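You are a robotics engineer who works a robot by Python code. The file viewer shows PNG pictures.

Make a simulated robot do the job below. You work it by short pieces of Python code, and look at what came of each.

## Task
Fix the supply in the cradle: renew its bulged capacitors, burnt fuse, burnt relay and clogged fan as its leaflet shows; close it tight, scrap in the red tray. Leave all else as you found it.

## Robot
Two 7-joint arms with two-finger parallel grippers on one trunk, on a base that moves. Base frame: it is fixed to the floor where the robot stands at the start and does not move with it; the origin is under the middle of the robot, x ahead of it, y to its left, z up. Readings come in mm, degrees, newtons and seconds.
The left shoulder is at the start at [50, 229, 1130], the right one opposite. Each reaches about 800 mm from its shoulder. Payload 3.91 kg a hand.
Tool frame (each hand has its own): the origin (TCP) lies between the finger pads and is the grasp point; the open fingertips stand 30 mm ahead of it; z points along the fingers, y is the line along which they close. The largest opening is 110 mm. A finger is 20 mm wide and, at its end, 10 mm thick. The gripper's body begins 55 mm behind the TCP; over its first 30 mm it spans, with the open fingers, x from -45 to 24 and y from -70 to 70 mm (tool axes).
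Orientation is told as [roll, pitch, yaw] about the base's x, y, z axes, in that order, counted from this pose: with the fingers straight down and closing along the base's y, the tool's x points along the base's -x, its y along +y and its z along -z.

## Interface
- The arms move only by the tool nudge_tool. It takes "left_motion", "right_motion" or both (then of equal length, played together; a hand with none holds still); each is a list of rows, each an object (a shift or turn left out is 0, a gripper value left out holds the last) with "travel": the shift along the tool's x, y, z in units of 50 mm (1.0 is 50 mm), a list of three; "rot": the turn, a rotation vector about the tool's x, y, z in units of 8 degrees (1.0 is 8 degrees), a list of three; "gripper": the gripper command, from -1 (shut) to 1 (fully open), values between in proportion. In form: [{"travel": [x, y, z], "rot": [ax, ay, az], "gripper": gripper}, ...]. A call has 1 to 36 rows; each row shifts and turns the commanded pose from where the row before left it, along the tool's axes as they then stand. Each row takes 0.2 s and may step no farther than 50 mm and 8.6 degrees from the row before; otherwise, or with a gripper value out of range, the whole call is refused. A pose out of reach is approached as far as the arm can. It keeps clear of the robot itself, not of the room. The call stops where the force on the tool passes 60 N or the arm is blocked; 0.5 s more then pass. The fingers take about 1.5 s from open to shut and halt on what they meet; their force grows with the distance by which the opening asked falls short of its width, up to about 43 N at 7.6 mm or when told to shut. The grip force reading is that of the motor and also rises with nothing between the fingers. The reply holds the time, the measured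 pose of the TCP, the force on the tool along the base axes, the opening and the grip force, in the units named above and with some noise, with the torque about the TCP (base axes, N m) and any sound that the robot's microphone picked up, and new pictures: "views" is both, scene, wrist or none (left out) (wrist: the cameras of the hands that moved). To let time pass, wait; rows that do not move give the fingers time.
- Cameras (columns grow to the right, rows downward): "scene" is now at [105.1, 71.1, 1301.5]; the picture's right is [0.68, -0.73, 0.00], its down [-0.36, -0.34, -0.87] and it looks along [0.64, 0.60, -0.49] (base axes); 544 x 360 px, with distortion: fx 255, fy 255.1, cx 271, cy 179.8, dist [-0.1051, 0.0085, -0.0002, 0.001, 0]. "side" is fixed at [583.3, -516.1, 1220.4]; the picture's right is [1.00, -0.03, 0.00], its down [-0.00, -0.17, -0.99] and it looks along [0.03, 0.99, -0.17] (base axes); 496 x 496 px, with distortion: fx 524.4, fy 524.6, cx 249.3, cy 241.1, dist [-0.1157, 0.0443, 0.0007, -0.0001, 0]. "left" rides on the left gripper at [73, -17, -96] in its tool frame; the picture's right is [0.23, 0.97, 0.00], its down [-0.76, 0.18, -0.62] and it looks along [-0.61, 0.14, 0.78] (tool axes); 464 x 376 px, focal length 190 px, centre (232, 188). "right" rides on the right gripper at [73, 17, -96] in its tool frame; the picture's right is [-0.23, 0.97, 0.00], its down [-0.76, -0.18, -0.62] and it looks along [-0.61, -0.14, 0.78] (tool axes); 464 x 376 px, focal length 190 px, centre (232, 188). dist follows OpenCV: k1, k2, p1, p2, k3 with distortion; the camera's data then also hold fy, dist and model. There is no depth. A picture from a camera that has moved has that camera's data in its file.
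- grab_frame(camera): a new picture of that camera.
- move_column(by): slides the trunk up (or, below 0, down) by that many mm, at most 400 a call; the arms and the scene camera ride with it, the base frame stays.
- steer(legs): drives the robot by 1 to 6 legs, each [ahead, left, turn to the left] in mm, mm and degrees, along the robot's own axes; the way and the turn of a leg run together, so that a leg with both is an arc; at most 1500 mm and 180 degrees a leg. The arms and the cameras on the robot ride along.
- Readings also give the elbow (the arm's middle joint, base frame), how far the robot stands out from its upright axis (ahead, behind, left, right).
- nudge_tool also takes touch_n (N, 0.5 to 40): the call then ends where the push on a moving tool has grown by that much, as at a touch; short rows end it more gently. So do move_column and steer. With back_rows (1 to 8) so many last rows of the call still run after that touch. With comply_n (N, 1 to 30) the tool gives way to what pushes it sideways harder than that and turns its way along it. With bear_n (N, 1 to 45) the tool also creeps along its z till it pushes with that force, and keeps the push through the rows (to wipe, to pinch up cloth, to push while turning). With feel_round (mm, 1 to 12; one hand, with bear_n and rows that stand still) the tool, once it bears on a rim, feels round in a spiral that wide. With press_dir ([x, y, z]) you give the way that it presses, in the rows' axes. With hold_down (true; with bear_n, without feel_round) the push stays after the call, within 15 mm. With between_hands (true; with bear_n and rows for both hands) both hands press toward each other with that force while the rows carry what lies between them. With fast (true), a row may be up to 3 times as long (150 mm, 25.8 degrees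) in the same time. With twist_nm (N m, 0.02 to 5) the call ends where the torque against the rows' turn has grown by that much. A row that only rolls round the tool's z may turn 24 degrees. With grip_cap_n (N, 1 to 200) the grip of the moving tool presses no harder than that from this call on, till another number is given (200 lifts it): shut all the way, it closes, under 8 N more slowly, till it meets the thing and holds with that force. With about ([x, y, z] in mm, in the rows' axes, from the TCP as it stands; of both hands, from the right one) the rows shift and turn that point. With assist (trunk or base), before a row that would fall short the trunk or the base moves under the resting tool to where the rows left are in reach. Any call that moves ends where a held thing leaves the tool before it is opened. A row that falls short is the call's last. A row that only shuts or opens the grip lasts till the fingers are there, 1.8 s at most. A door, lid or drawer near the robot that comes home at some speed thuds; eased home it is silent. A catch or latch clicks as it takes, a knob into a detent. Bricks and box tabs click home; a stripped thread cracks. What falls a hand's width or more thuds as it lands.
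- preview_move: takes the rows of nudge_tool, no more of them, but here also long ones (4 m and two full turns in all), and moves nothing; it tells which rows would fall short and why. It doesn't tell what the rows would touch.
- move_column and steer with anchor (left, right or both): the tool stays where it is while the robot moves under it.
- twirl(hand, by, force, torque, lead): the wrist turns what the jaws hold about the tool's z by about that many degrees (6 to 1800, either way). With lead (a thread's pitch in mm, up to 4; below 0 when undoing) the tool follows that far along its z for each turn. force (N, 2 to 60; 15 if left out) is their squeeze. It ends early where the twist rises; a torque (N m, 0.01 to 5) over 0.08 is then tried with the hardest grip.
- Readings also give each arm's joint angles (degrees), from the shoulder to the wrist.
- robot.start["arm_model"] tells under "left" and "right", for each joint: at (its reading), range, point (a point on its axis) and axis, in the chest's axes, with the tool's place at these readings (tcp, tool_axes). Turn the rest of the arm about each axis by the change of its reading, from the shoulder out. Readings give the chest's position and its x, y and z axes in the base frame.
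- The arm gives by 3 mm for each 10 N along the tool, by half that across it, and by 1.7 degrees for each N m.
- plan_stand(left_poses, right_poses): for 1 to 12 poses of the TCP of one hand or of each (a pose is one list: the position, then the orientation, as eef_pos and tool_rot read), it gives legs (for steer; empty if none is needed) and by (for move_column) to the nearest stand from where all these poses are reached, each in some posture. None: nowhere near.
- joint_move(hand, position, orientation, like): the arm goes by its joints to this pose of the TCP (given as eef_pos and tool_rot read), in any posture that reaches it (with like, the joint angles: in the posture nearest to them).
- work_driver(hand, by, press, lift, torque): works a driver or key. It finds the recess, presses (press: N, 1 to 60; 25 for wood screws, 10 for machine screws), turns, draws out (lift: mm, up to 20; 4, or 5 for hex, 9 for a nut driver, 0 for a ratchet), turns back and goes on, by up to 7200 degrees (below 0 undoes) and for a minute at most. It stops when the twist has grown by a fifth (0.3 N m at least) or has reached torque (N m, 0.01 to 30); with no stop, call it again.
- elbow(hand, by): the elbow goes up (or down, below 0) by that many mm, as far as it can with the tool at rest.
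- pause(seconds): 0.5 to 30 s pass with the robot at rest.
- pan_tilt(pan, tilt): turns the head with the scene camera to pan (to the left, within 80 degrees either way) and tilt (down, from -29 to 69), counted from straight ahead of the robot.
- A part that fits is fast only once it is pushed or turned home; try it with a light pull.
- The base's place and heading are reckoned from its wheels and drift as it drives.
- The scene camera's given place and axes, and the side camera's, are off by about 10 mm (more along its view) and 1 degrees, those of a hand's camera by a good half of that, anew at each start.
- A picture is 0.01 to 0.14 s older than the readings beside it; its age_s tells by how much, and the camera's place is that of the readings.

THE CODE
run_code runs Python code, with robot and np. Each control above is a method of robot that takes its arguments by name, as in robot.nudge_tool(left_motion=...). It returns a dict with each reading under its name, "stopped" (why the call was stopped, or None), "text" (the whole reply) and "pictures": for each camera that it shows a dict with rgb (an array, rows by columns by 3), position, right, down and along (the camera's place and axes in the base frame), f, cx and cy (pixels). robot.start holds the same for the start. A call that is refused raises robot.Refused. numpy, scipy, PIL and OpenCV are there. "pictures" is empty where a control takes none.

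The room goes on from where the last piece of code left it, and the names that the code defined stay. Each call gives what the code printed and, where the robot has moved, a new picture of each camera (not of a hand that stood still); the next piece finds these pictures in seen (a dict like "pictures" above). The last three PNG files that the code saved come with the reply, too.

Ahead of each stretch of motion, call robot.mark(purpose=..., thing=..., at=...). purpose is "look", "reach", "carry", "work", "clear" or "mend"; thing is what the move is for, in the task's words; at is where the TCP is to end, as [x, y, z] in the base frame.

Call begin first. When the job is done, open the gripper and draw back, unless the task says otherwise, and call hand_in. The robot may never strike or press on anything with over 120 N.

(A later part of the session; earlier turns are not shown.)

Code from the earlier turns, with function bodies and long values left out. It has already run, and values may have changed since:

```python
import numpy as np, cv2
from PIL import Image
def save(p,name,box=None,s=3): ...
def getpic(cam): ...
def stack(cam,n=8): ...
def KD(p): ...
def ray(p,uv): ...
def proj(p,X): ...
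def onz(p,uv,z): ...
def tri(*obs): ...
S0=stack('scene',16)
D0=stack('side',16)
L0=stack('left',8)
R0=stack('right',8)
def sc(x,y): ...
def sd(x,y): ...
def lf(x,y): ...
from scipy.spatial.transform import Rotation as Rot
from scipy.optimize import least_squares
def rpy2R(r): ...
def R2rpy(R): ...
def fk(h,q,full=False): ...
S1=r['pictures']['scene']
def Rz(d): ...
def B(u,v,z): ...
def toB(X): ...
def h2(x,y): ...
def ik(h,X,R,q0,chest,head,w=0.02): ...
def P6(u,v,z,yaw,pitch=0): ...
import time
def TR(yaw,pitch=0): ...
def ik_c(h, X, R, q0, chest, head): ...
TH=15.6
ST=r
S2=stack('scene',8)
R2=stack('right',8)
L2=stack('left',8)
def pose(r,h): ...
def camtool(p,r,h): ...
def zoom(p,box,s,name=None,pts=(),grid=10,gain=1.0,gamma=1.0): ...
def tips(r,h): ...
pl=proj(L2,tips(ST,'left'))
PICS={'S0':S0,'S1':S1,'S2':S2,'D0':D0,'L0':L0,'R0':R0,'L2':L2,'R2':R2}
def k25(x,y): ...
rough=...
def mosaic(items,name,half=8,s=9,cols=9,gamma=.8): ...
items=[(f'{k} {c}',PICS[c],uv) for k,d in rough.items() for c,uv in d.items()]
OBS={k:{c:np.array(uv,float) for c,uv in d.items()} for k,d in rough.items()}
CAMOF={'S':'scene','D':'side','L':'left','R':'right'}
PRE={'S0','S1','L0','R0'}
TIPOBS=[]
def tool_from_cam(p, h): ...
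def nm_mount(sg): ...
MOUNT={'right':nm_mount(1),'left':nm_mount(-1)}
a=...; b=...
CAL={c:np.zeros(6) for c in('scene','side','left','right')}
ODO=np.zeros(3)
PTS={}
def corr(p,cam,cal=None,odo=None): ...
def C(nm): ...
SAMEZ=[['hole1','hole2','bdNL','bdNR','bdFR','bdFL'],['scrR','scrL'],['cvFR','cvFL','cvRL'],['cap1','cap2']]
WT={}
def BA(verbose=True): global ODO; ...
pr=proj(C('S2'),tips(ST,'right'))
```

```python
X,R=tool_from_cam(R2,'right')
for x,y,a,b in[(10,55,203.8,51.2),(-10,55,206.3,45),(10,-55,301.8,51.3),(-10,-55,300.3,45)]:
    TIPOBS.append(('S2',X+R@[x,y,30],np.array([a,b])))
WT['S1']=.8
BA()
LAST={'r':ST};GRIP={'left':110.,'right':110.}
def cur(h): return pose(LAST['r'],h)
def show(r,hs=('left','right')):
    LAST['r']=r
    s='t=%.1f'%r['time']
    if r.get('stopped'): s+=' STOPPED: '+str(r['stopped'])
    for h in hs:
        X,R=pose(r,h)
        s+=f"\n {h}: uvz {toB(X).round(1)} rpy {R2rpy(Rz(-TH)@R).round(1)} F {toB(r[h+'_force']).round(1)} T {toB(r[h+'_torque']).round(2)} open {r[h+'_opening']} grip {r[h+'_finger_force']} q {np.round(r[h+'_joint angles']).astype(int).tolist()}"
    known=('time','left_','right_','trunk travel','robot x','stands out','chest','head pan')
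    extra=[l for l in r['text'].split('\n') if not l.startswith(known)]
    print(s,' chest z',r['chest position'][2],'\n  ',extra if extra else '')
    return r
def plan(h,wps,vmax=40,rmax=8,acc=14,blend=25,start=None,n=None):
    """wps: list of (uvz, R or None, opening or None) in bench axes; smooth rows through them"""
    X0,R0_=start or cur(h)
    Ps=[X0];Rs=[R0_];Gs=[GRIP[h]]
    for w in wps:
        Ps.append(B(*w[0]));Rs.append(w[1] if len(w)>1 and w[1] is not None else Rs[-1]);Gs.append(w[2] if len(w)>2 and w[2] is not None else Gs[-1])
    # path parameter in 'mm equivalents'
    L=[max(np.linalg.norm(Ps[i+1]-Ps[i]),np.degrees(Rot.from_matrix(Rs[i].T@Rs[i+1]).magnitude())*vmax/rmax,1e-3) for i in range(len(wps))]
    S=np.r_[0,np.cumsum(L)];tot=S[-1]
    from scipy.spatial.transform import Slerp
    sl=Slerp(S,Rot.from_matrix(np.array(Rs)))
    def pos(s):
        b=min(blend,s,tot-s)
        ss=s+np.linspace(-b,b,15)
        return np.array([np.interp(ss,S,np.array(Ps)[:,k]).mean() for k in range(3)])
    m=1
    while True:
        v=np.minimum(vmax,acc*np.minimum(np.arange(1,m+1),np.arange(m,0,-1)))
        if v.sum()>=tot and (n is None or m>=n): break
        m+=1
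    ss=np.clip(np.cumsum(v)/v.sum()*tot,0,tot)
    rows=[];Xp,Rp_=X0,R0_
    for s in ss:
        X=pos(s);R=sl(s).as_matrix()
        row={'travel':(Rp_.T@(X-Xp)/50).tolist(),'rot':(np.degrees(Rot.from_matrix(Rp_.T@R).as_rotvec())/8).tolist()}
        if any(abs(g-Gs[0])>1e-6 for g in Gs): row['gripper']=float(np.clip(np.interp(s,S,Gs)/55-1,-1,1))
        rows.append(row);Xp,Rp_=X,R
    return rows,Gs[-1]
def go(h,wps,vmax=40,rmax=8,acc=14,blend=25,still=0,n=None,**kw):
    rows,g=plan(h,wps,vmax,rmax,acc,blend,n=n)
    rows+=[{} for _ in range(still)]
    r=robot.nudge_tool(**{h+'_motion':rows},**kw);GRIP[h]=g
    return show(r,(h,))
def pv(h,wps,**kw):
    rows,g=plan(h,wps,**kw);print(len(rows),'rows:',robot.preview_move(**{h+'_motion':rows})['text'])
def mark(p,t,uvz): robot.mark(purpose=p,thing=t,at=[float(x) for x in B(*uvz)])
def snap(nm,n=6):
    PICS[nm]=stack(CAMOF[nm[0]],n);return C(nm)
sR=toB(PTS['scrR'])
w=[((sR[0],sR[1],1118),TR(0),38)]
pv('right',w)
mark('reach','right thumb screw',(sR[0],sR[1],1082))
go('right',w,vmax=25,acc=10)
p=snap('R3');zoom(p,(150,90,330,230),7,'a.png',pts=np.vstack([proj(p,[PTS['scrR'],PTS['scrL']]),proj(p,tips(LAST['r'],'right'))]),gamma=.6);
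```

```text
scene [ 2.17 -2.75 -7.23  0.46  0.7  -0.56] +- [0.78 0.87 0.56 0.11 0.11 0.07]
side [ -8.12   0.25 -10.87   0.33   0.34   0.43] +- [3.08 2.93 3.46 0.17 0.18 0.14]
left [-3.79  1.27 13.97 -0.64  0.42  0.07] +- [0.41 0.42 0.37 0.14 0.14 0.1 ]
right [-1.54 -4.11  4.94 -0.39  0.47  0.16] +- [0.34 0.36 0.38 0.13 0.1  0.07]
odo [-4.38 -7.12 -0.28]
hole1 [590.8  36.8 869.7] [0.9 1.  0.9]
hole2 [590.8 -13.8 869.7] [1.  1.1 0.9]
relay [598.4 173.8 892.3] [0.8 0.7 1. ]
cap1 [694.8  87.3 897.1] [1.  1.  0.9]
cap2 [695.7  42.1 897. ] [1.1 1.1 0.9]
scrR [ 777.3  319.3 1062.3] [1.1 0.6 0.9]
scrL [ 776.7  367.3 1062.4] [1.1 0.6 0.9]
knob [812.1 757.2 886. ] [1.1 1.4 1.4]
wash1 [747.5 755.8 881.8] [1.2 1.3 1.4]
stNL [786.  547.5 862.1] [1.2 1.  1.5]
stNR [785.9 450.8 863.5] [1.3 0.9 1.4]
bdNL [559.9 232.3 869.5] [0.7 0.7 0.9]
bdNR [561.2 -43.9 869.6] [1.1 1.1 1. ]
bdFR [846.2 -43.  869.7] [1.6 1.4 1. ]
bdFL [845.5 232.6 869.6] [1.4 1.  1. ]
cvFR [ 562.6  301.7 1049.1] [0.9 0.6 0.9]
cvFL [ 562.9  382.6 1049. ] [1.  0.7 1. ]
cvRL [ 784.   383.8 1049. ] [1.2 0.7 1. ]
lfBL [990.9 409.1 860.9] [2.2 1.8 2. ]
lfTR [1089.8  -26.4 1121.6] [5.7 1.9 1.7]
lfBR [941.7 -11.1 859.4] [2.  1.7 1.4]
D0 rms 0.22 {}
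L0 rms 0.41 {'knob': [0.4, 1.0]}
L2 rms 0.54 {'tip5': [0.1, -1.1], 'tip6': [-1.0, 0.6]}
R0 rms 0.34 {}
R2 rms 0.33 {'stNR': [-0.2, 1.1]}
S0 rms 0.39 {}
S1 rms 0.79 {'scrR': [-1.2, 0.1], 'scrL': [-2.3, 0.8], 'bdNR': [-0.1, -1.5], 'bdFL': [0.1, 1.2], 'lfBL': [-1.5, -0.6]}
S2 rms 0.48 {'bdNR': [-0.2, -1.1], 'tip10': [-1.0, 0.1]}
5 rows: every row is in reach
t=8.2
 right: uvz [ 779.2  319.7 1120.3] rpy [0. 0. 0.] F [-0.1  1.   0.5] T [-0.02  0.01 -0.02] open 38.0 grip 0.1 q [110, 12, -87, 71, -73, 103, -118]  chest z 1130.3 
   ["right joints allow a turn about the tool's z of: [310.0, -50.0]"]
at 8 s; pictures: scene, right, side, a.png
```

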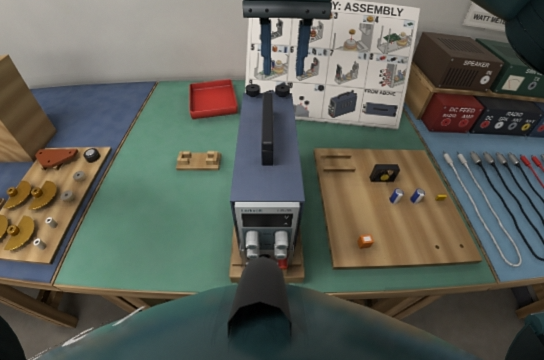

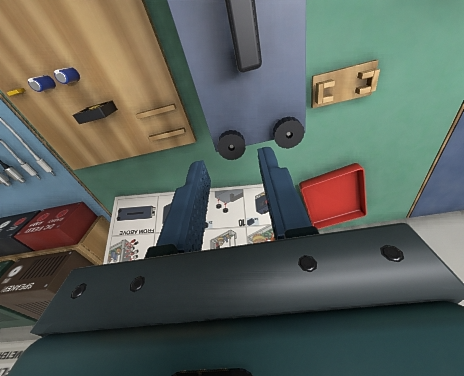

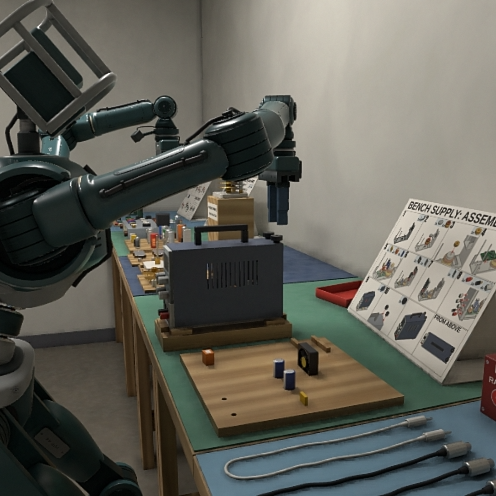

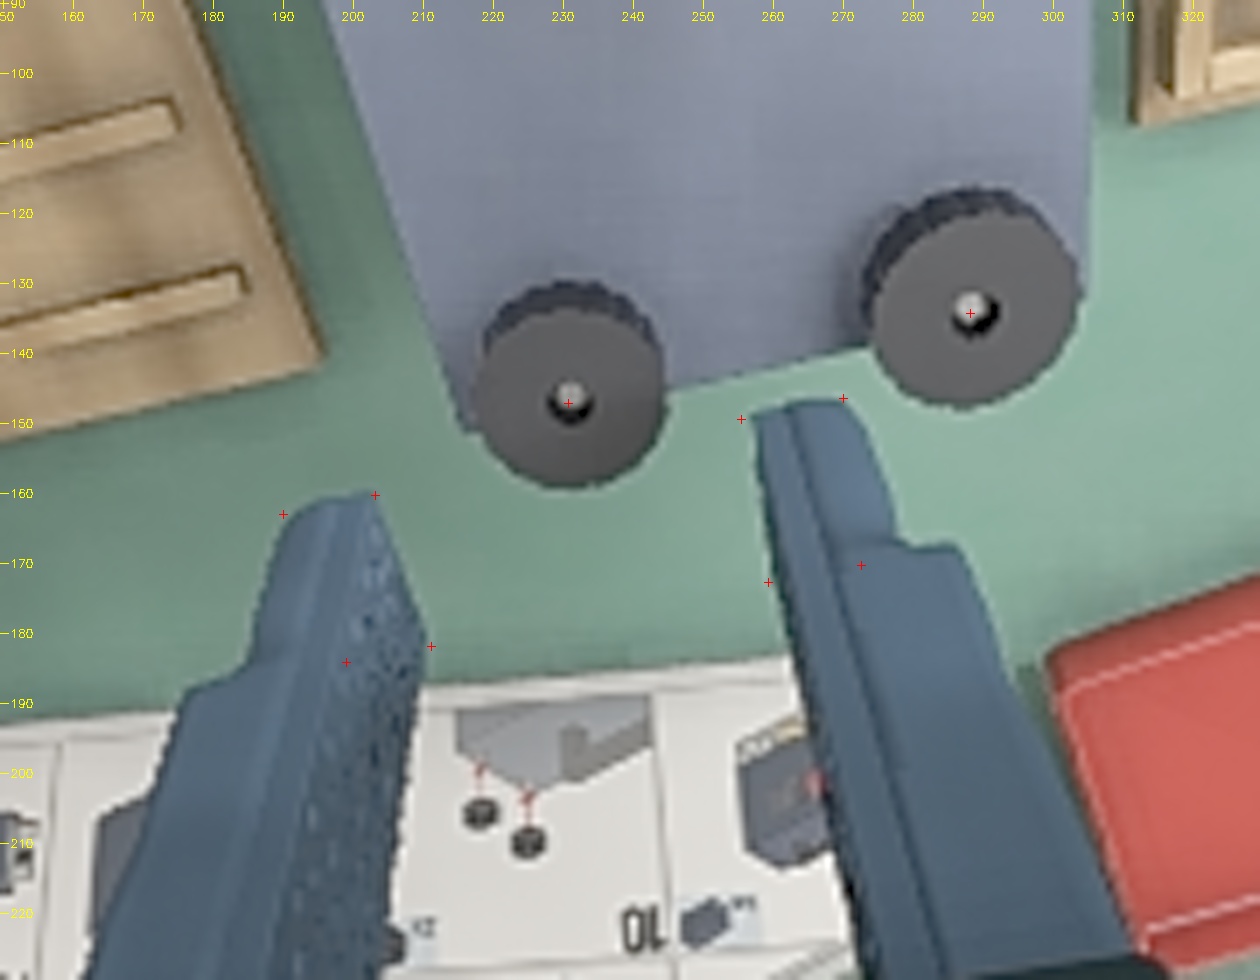

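```python
snap('S3');snap('D3')
RD={'R2':ST,'L2':ST,'S2':ST,'R3':LAST['r'],'S3':LAST['r']}
X,R=tool_from_cam(PICS['R3'],'right');print(toB(X),toB(X-pose(LAST['r'],'right')[0]),R2rpy(R)-LAST['r']['right_tool_rot'])
def predmos(nm,keys,name,**kw):
    p=C(nm);it=[]
    for k in keys:
        uv=proj(p,PTS[k])[0]
        if 0<uv[0]<p['rgb'].shape[1] and 0<uv[1]<p['rgb'].shape[0]: it.append((f'{k} {nm}',p,uv))
    return it
it=predmos('R3',list(PTS),'')
tp=tips(LAST['r'],'right')[::2]
for nm in('R3','S3','D3'):
    it+=[(f'tip{i} {nm}',C(nm),uv) for i,uv in enumerate(proj(C(nm),tp))]
for a,b,c in it: print(a,c.round(1),end='; ')
mosaic(it,'a.png',half=8,s=12,cols=7,gamma=.6)
```

```text
[ 779.12  320.34 1119.79] [-0.07  0.6  -0.51] [-0.08  0.17  0.24]
cap1 R3 [59. 76.]; cap2 R3 [33.1 84.5]; scrR R3 [230.7 147.1]; scrL R3 [288.2 134.3]; stNL R3 [376.6  61.8]; stNR R3 [312.  78.]; bdFR R3 [ 71.5 169.7]; bdFL R3 [194.7 142.1]; cvRL R3 [304.  131.8]; lfBL R3 [289.8 181.7]; lfTR R3 [ 87.6 350.1]; lfBR R3 [114.4 196.8]; tip0 R3 [211.1 181.9]; tip1 R3 [203.1 160.2]; tip2 R3 [259.3 172.8]; tip3 R3 [255.5 149.4]; tip0 S3 [294.7  68.6]; tip1 S3 [295.6  74.6]; tip2 S3 [270.6  68.2]; tip3 S3 [270.6  74.2]; tip0 D3 [285.1 223. ]; tip1 D3 [275.7 223.4]; tip2 D3 [278.4 220.8]; tip3 D3 [269.2 221.2];
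at 8 s; pictures: a.png
```

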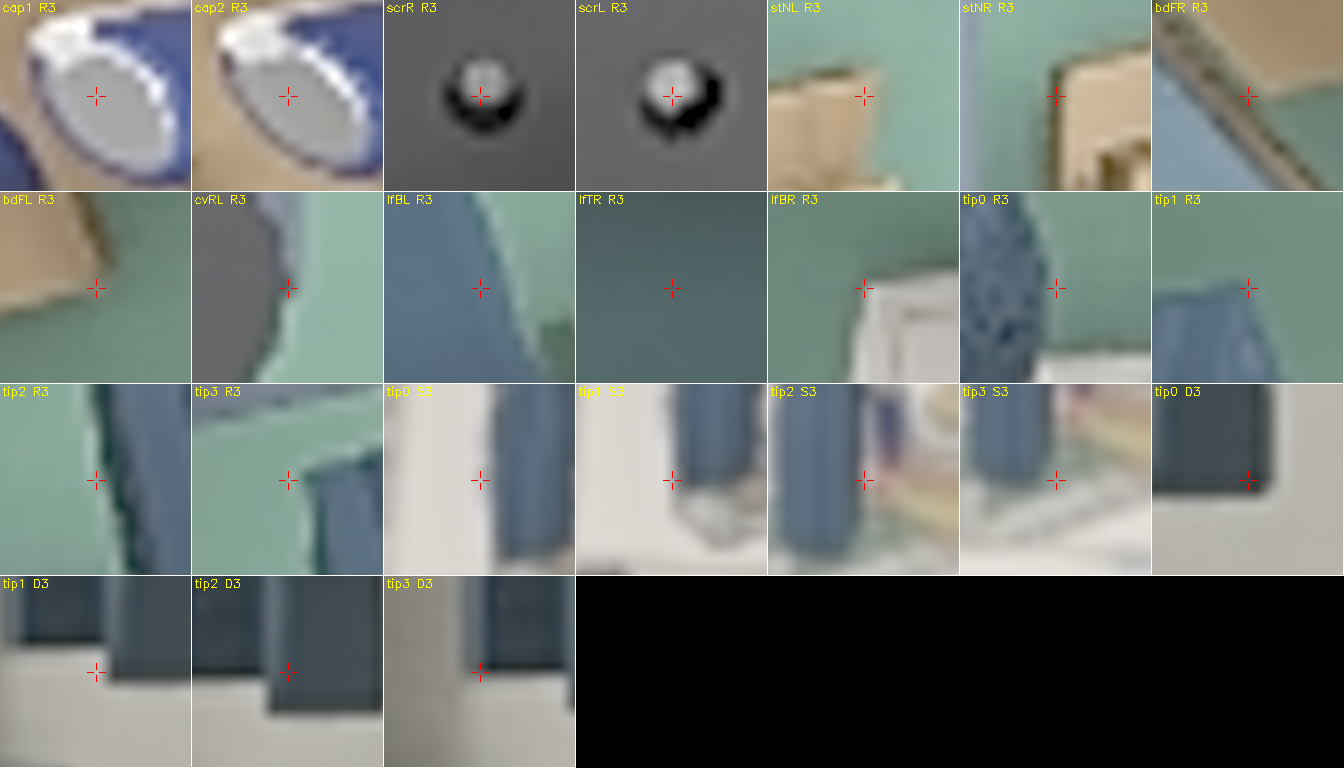

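```python
for i in range(4):
    r=robot.grab_frame(camera='right');p=r['pictures']['right'] if 'pictures' in r else r
    print(p['position'],p['along']*1000,r.get('right_eef_pos'),r.get('time'))
pd={a:c for a,b,c in it}
for k,d in[('cap1',(.8,.9)),('cap2',(1.1,.8)),('scrR',(.3,-.2)),('scrL',(.7,-.2)),('stNL',(1.2,-1.8)),('stNR',(.6,-1.9)),('bdFR',(.7,.4)),('bdFL',(1.3,-.6)),('lfBR',(.3,-.5))]:
    OBS[k]['R3']=pd[k+' R3']+d
TIPS=[]  # (picture, hand picture, hand, x sign, y sign, opening, uv)
for nm,h,L in[('R2','right',[(-1,-1,168.5,188.8),(1,-1,158,169.7),(-1,1,309.2,162.5),(1,1,309.8,137.7)]),('L2','left',[(-1,-1,153.3,151.5),(1,-1,153,125),(-1,1,303.2,181),(1,1,315.5,159.8)])]:
    for x,y,a,b in L: TIPS.append((nm,nm,h,x,y,110.2,np.array([a,b])))
for x,y,a,b in[(1,1,203.8,51.2),(-1,1,206.3,45),(1,-1,301.8,51.3)]: TIPS.append(('S2','R2','right',x,y,110.1,np.array([a,b])))
for nm,x,y,a,b in[('R3',-1,-1,210.6,182.2),('R3',1,-1,202.7,159.6),('R3',1,1,256.6,148.6),('S3',1,-1,296.3,75.3),('S3',1,1,269.8,74.7),('D3',1,-1,276.6,224.4),('D3',1,1,267.8,221.3),('D3',-1,-1,287,224.1)]:
    TIPS.append((nm,'R3','right',x,y,38,np.array([a,b])))
FING=np.array([0.,0,0])  # gap offset per side, tip z offset, half width offset
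PD={}
def C(nm):
    q=corr(PICS[nm],CAMOF[nm[0]],odo=ODO if nm in PRE else None)
    return corr(q,'x',{'x':PD[nm]}) if nm in PD else q
def TOOL(nm):
    h=CAMOF[nm[0]];p=PICS[nm]
    if nm in PD: p=corr(p,'x',{'x':PD[nm]})
    return tool_from_cam(p,h)
def BA(verbose=True,only=None):
    global ODO,FING
    names=[k for k in OBS if len(OBS[k])>=2]
    for k in names:
        if k not in PTS: PTS[k]=tri(*[(C(c),uv) for c,uv in OBS[k].items()])[0]
    cams=list(CAL)
    pn=sorted({c for k in names for c in OBS[k]}|{t[0] for t in TIPS}|{t[1] for t in TIPS})
    mv=[c for c in pn if c[0]!='D'];n0=30+6*len(mv)
    x0=np.r_[np.concatenate([CAL[c] for c in cams]),ODO,FING,np.concatenate([PD.get(c,np.zeros(6)) for c in mv]),np.concatenate([PTS[k] for k in names])]
    idx={c:[i for i,k in enumerate(names) if c in OBS[k]] for c in pn}
    uvs={c:np.array([OBS[names[i]][c] for i in idx[c]]).reshape(-1,2) for c in pn}
    def f(x,det=False):
        cal={c:x[6*i:6*i+6] for i,c in enumerate(cams)};odo=x[24:27];fg=x[27:30];P=x[n0:].reshape(-1,3);res=[];D={}
        raw={c:PICS[c] for c in pn}
        for i,c in enumerate(mv):
            raw[c]=corr(PICS[c],'x',{'x':x[30+6*i:36+6*i]})
        res.append((x[30:n0].reshape(-1,6)/[.5,.5,.5,.1,.1,.1]).ravel())
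        for c in pn:
            q=corr(raw[c],CAMOF[c[0]],cal,odo if c in PRE else None)
            if idx[c]:
                e=proj(q,P[idx[c]])-uvs[c];res.append(e.ravel()/WT.get(c,.5));D[c]={names[i]:e[j] for j,i in enumerate(idx[c])}
            T=[(j,t) for j,t in enumerate(TIPS) if t[0]==c]
            if T:
                X,R=tool_from_cam(raw[T[0][1][1]],T[0][1][2])
                e=proj(q,[X+R@[t[3]*(10+fg[2]),t[4]*(t[5]/2+fg[0]),30+fg[1]] for j,t in T])-[t[6] for j,t in T]
                res.append(e.ravel()/.4)
                for (j,t),ee in zip(T,e): D.setdefault(c,{})['tip%d'%j]=ee
        for c in cams:
            s=1 if c in('scene','side') else .6
            res.append(cal[c]/(s*np.array([8,8,16,.8,.8,.8])))
        res.append(odo/[6,6,.6]);res.append(fg/[1.5,1,.7])
        for g in SAMEZ:
            z=np.array([P[names.index(k),2] for k in g if k in names]);res.append((z-z.mean())/.4)
        return D if det else np.concatenate(res)
    s=least_squares(f,x0,loss='soft_l1',f_scale=2,x_scale='jac',max_nfev=15)
    x=s.x
    for i,c in enumerate(cams): CAL[c]=x[6*i:6*i+6]
    ODO=x[24:27];FING=x[27:30]
    for i,c in enumerate(mv): PD[c]=x[30+6*i:36+6*i]
    sg=np.sqrt(np.diag(np.linalg.inv(s.jac.T@s.jac)))
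    for i,k in enumerate(names): PTS[k]=x[n0+3*i:n0+3+3*i]
    if verbose:
        for i,c in enumerate(cams): print(c,CAL[c],'+-',sg[6*i:6*i+6])
        print('odo',ODO,'finger',FING,sg[27:30])
        for i,k in enumerate(names):
            if only is None or k in only: print(k,toB(PTS[k]).round(1),sg[n0+3*i:n0+3+3*i].round(1))
        for c,d in f(x,True).items():
            print(c,'rms %.2f'%np.sqrt(np.mean([e**2 for e in d.values()])),{k:e.round(1).tolist() for k,e in d.items() if np.abs(e).max()>1},end='; ')
t=time.time();BA();print(time.time()-t)
print(toB(TOOL('R3')[0]),R2rpy(Rz(-TH)@TOOL('R3')[1]))
```

```text
[ 589.3  514.8 1215.7] [ 620.5   26.2 -783.9] None None
[ 589.3  514.8 1215.7] [ 620.5   26.2 -783.9] None None
[ 589.3  514.8 1215.7] [ 620.5   26.2 -783.9] None None
[ 589.3  514.8 1215.7] [ 620.5   26.2 -783.9] None None
scene [ 2.2  -1.58 -8.05  0.65  0.71 -0.51] +- [1.   1.34 1.2  0.13 0.13 0.11]
side [-10.61  -1.42  -7.36   0.32   0.41   0.42] +- [3.29 3.   3.57 0.16 0.18 0.14]
left [-3.29  1.67 11.55 -0.66  0.15  0.18] +- [0.47 0.76 0.91 0.18 0.17 0.11]
right [-1.07 -3.73  2.79 -0.36  0.35  0.2 ] +- [0.34 0.7  0.93 0.14 0.12 0.09]
odo [-3.78 -7.16 -0.12] finger [ 1.04 -0.13 -0.16] [0.18 0.96 0.12]
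hole1 [589.6  38.1 872. ] [1.1 1.1 1.4]
hole2 [589.6 -12.4 872.1] [1.2 1.2 1.4]
relay [597.4 174.8 894.5] [0.9 0.9 1.4]
cap1 [693.8  88.1 899.3] [1.  1.  1.4]
cap2 [694.5  43.2 899.2] [1.1 1.1 1.4]
scrR [ 776.2  319.7 1063.9] [0.7 0.6 1.2]
scrL [ 775.8  367.8 1064. ] [0.7 0.6 1.2]
knob [810.2 755.4 889.5] [1.3 1.7 2. ]
wash1 [745.  754.  885.7] [1.4 1.5 2. ]
stNL [782.9 546.3 867.2] [1.  1.1 1.8]
stNR [782.1 450.3 869. ] [1.1 1.  1.9]
bdNL [559.  233.2 871.9] [0.9 0.9 1.4]
bdNR [560.1 -42.4 872. ] [1.3 1.2 1.4]
bdFR [844.4 -41.6 872.1] [1.4 1.4 1.4]
bdFL [843.8 233.9 871.9] [1.2 1.  1.4]
cvFR [ 561.7  302.3 1050.5] [1.  0.8 1.2]
cvFL [ 561.9  383.1 1050.3] [1.  0.8 1.3]
cvRL [ 783.3  384.2 1050.3] [1.2 0.8 1.3]
lfBL [989.2 409.3 863.3] [1.8 1.9 2. ]
lfTR [1090.6  -26.7 1123. ] [5.5 1.9 2.1]
lfBR [939.  -10.  861.9] [1.7 1.5 1.7]
D0 rms 0.22 {}; D3 rms 0.91 {'tip17': [1.8, 0.7], 'tip18': [-1.1, -0.2]}; L0 rms 0.35 {'knob': [-0.0, 1.1]}; L2 rms 0.35 {}; R0 rms 0.25 {}; R2 rms 0.25 {}; R3 rms 0.33 {'tip11': [0.0, -1.0]}; S0 rms 0.27 {}; S1 rms 0.68 {'scrL': [-1.7, 0.8], 'bdNR': [-0.2, -1.2], 'bdFL': [0.2, 1.4]}; S2 rms 0.37 {'bdNR': [0.4, -1.0], 'lfBR': [-0.0, 1.1]}; S3 rms 0.13 {}; 7.412899732589722
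[ 779.07  319.99 1119.88] [-0.08  0.15  0.15]
at 8 s; pictures: none, as the robot has not moved
```

```python
sR=toB(PTS['scrR']);sL=toB(PTS['scrL'])
go('right',[((sR[0],sR[1],1085),TR(0),33)],vmax=12,acc=6,touch_n=8)
p=snap('R4');d=snap('D4')
X,R=TOOL('R4');print(toB(X))
a=zoom(p,(185,130,295,225),7,pts=np.vstack([proj(p,[PTS['scrR'],PTS['scrL']]),proj(p,X+R@[0,0,X[2]-sR[2]])]),gamma=.6)
b=zoom(d,(245,195,305,255),11,pts=proj(d,[PTS['scrR'],PTS['scrL']]),gamma=.6)
Image.fromarray(np.hstack([a[:660],b])).save('a.png')
```

```text
t=10.0
 right: uvz [ 775.4  320.  1083.3] rpy [-0.2  0.   0.1] F [-0.  -0.4  0.3] T [-0.03 -0.02  0.  ] open 32.6 grip 0.0 q [107, 14, -88, 76, -75, 99, -116]  chest z 1130.3 
   ["right joints allow a turn about the tool's z of: [310.0, -50.0]"]
[ 774.53  318.5  1083.14]
at 10 s; pictures: scene, right, side, a.png
```

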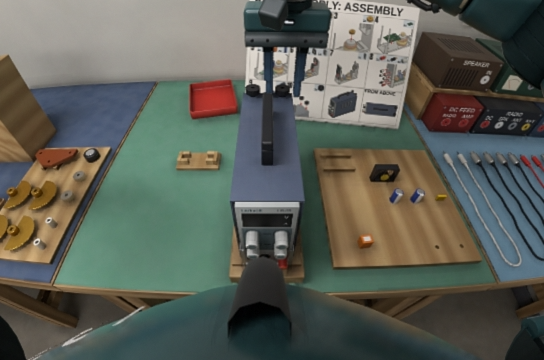

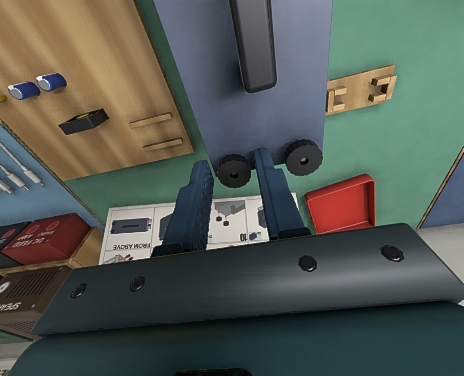

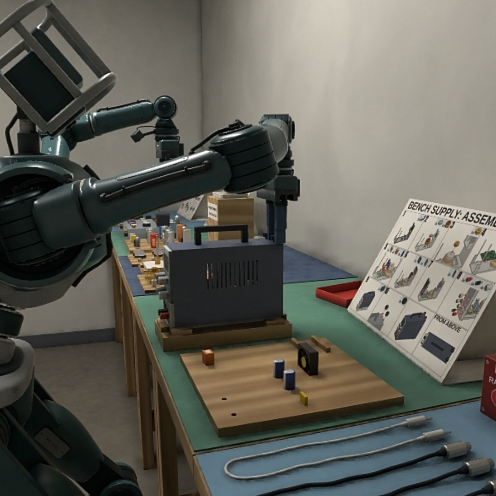

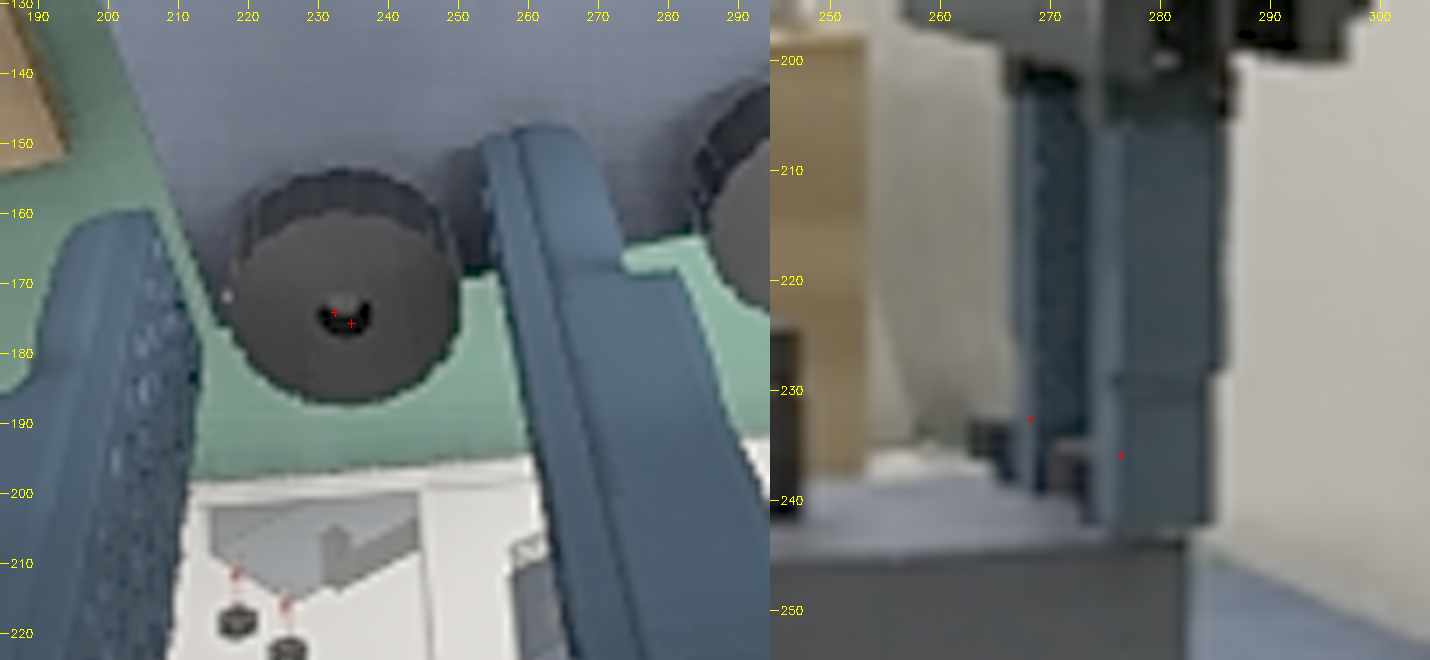

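```python
mark('work','right thumb nut',(sR[0],sR[1],1090))
r=robot.twirl(hand='right',by=-1800,force=20,torque=0.8,lead=-1.0)
show(r,('right',));GRIP['right']=r['right_opening']
p=snap('R5');d=snap('D5')
a=zoom(p,(185,130,295,225),7,gamma=.6)
b=zoom(d,(245,195,305,255),11,gamma=.6)
Image.fromarray(np.hstack([a[:660],b])).save('a.png')
```

```text
t=77.0
 right: uvz [ 776.   320.3 1085.5] rpy [ 0.2 -0.9 30.4] F [0.2 0.6 0. ] T [ 0.03 -0.02 -0.04] open 37.0 grip 0.1 q [101, 13, -79, 77, -83, 104, -145]  chest z 1130.8 
   ['fingers rolled: -930.0', 'strokes: 6']
at 77 s; pictures: scene, right, side, a.png
```

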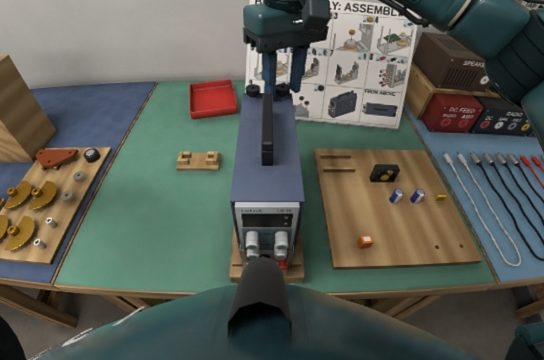

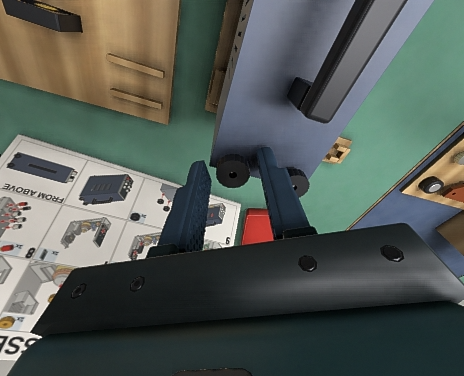

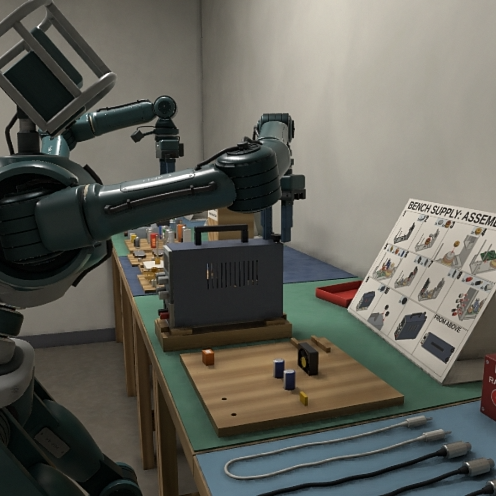

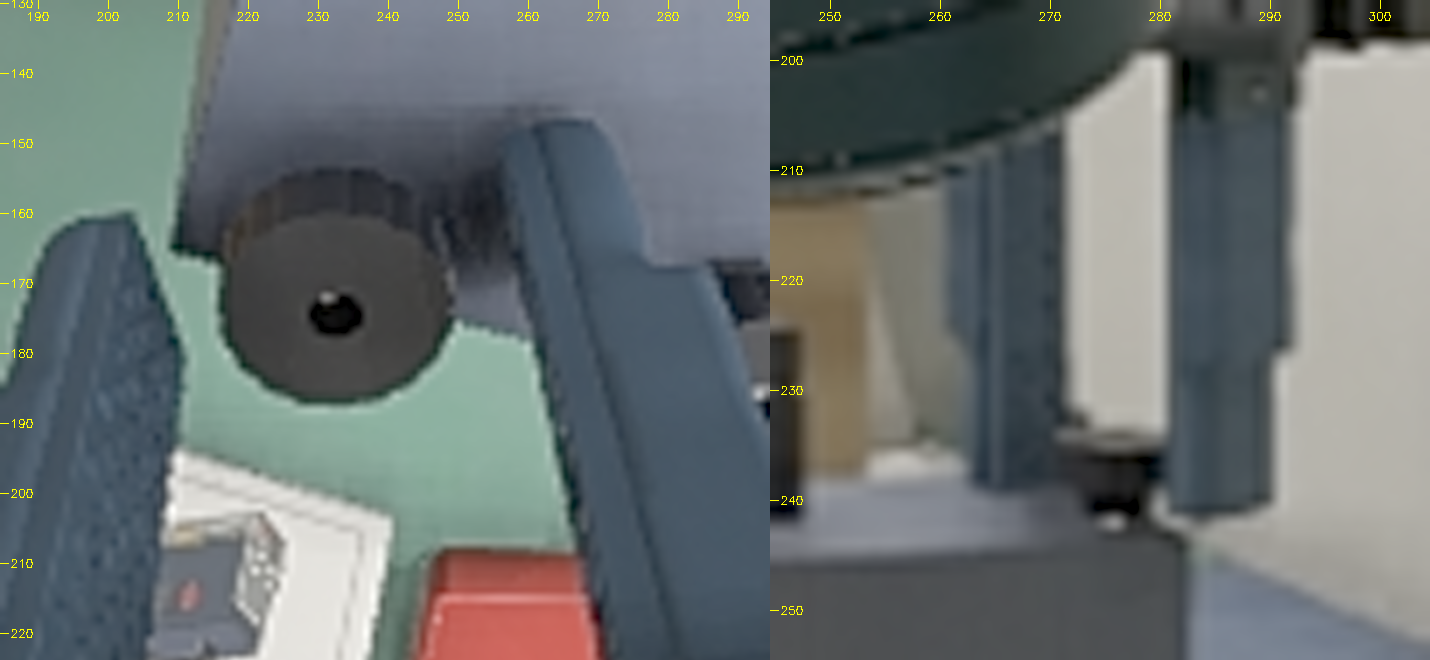

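```python
r=robot.twirl(hand='right',by=-1800,force=15,lead=-0.8)
show(r,('right',));GRIP['right']=r['right_opening']
p=snap('R5');d=snap('D5')
a=zoom(p,(185,130,295,225),7,gamma=.6)
b=zoom(d,(245,195,305,255),11,gamma=.6)
Image.fromarray(np.hstack([a[:660],b])).save('a.png')
```

```text
t=118.2 STOPPED: it has come off its thread and is still held
 right: uvz [ 775.9  319.1 1090.8] rpy [ 0.7 -1.  30.9] F [-0.1 -0.2 -0.2] T [0.01 0.06 0.  ] open 23.3 grip 12.5 q [102, 14, -80, 77, -81, 104, -146]  chest z 1135.0 
   ['fingers rolled: -540.0', 'strokes: 4', 'stopped: it has come off its thread and is still held']
at 118 s; pictures: scene, right, side, a.png
```

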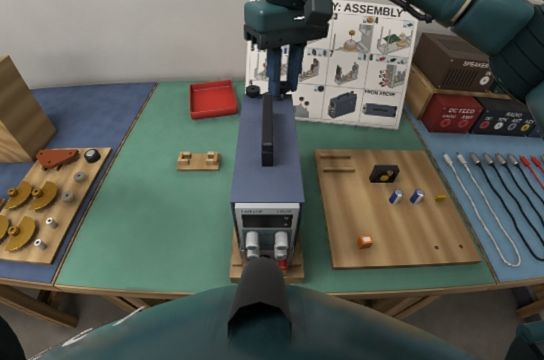

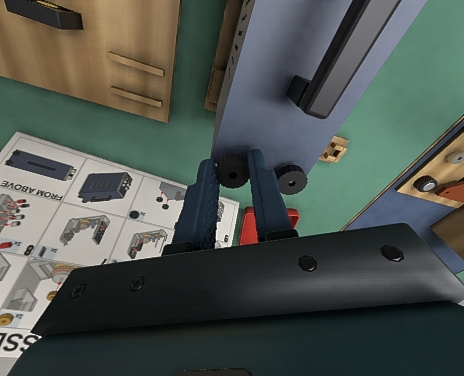

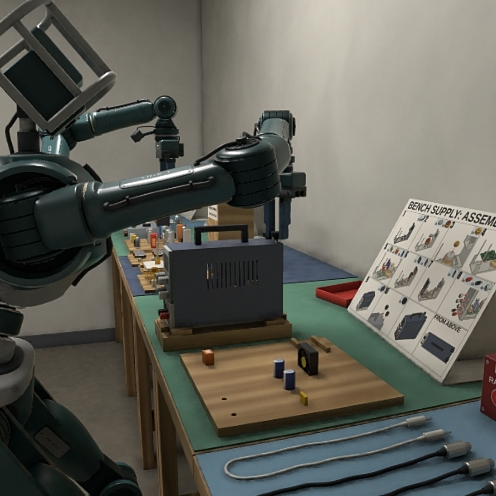

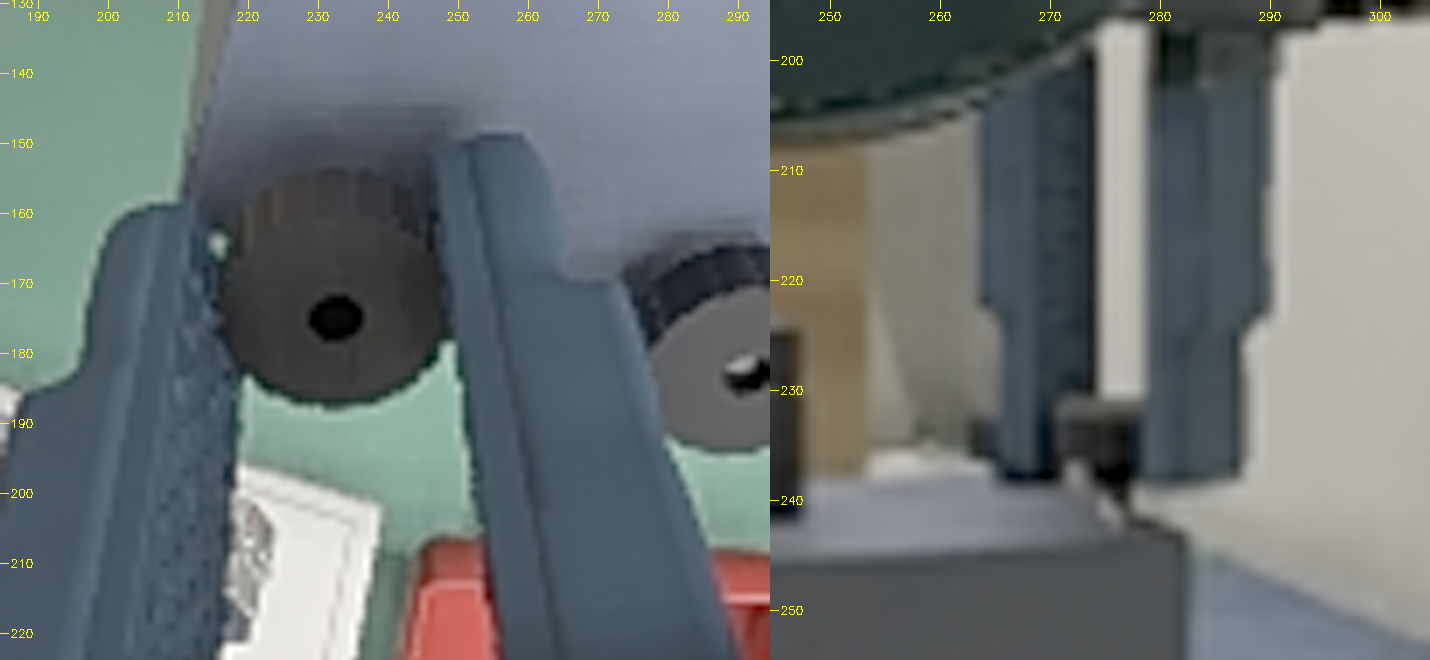

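```python
c=toB(cur('right')[0]);NUT1=np.array([800,35.])
w=[((c[0],c[1],1125),TR(30)),((785,220,1120),TR(20)),((NUT1[0],NUT1[1]+20,1000),TR(0)),((NUT1[0],NUT1[1],925),TR(0))]
pv('right',w)
mark('carry','right thumb nut',(NUT1[0],NUT1[1],905))
go('right',w,vmax=40,acc=10,blend=22)
p=snap('R6');d=snap('D6');s=snap('S6')
save(p,'a.png',None,3)
zoom(d,(230,200,350,400),6,'b.png',gamma=.7);
```

```text
13 rows: every row is in reach
t=121.4
 right: uvz [799.2  33.6 925.6] rpy [0.  0.  0.2] F [-0.  -0.1  0. ] T [ 0.01 -0.02  0.02] open 22.8 grip 42.0 q [91, 52, -94, 87, -89, 86, -146]  chest z 1136.1 
   ["right joints allow a turn about the tool's z of: [310.0, -20.0]"]
at 121 s; pictures: scene, right, side, a.png, b.png
```

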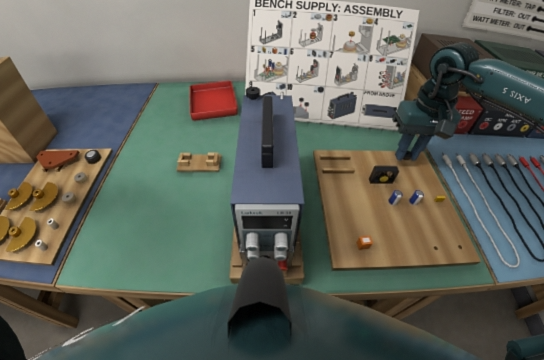

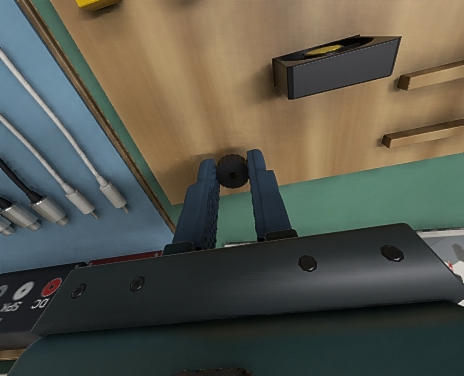

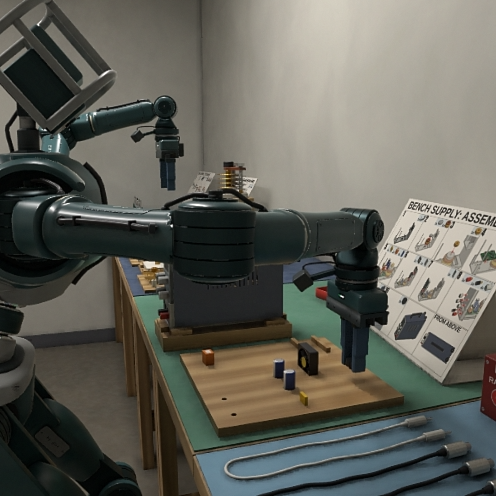

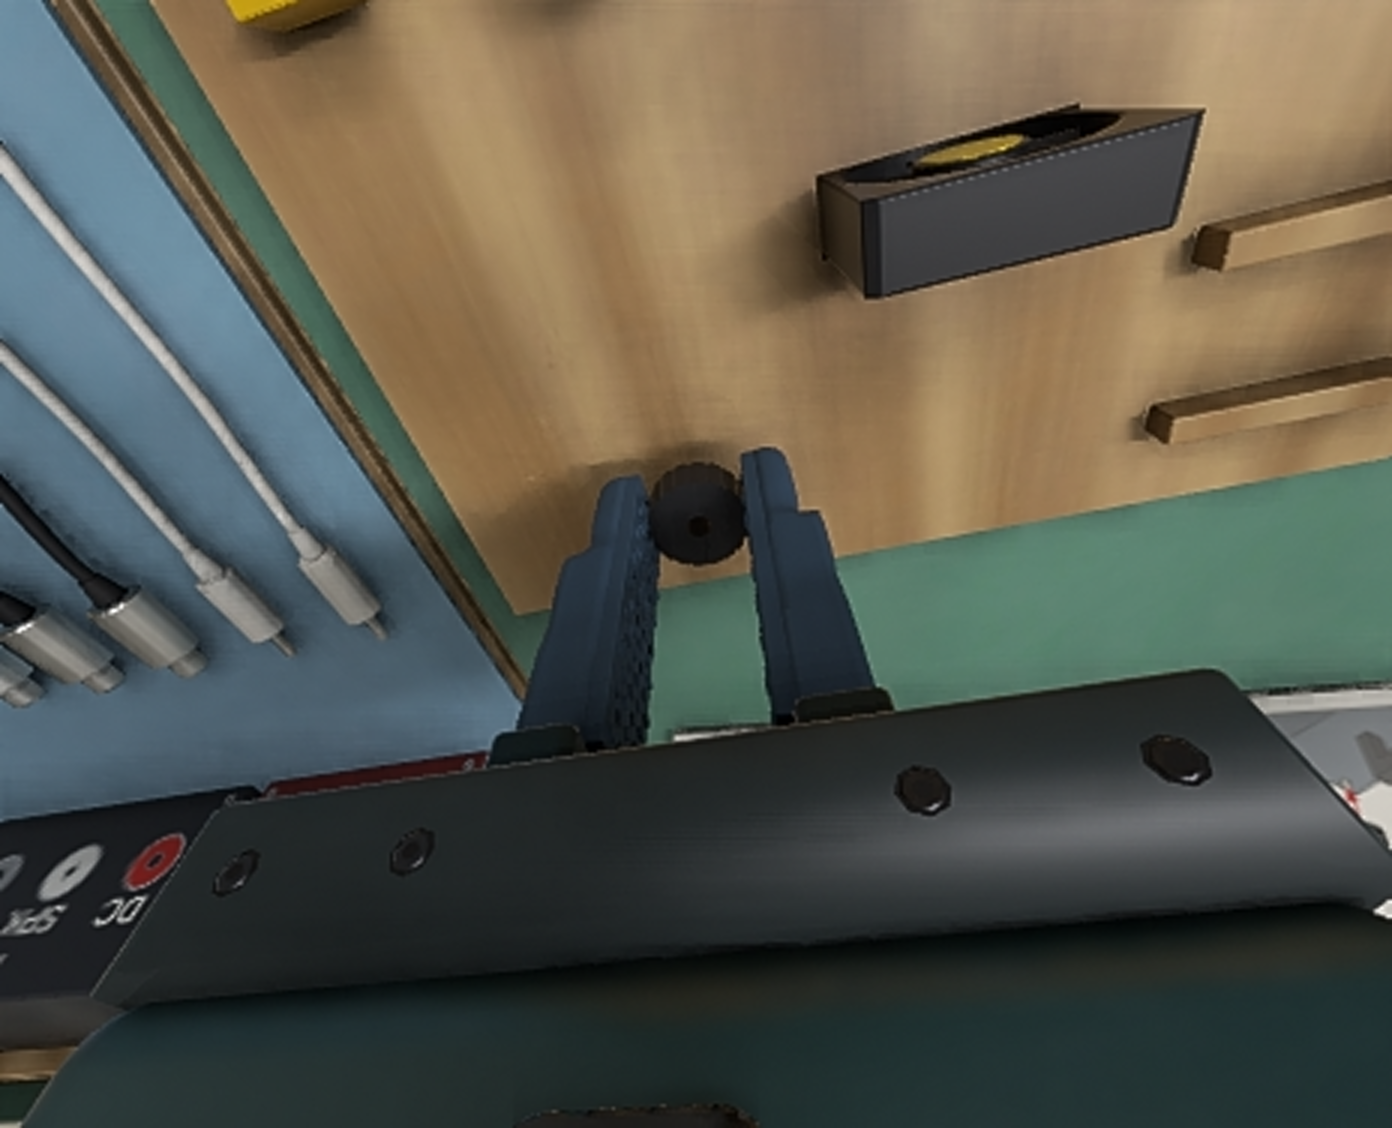

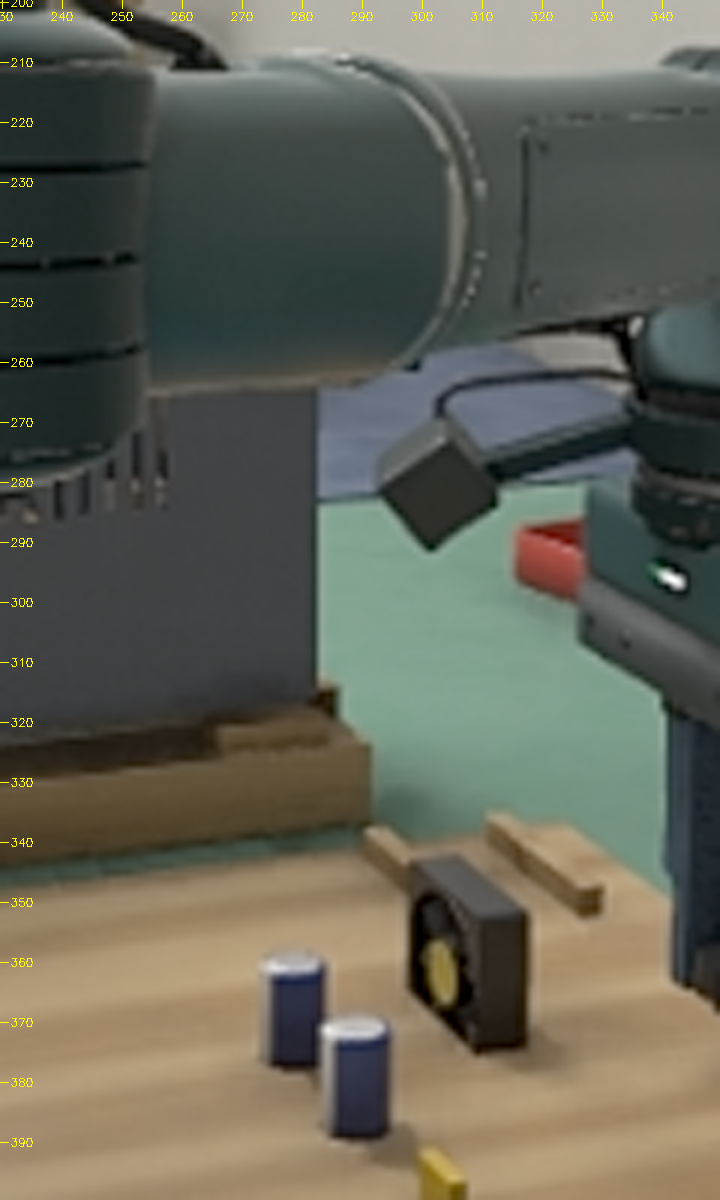

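```python
GRIP['right']=0
def rows_line(h,d,step,g=None):
    """straight rows for a shift d given in bench axes"""
    R=cur(h)[1];d=np.array(d,float);n=max(1,int(np.ceil(np.linalg.norm(d)/step)))
    rows=[{'travel':(R.T@B(*d)/n/50).tolist()} for _ in range(n)]
    if g is not None:
        for r in rows: r['gripper']=g/55-1
    return rows
def nud(h,rows,**kw):
    r=robot.nudge_tool(**{h+'_motion':rows},**kw)
    for row in rows:
        if 'gripper' in row: GRIP[h]=(row['gripper']+1)*55
    return show(r,(h,))
r=nud('right',rows_line('right',(0,0,-15),5)+rows_line('right',(0,0,-12),1.5),touch_n=3)
p=snap('R7');d=snap('D7')
a=zoom(p,(185,130,295,225),7,gamma=.6)
b=zoom(d,(325,340,385,400),11,gamma=.6)
Image.fromarray(np.hstack([a[:660],b])).save('a.png')
print(toB(TOOL('R7')[0]))
```

```text
t=123.7 STOPPED: stopped in row 9 (right hand): the force on the tool changed by as much as was asked; the commanded pose now lies on the row's line, as far along as the tool got
 right: uvz [800.9  35.7 905.5] rpy [0.  0.  0.2] F [-0.3 -0.4  0.2] T [-0.03  0.03  0.01] open 22.8 grip 41.7 q [88, 52, -95, 86, -91, 84, -146]  chest z 1136.0 
   ["right joints allow a turn about the tool's z of: [310.0, -20.0]", "stopped in row 9 (right hand): the force on the tool changed by as much as was asked; the commanded pose now lies on the row's line, as far along as the tool got"]
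[800.52  33.79 904.57]
at 124 s; pictures: scene, right, side, a.png
```

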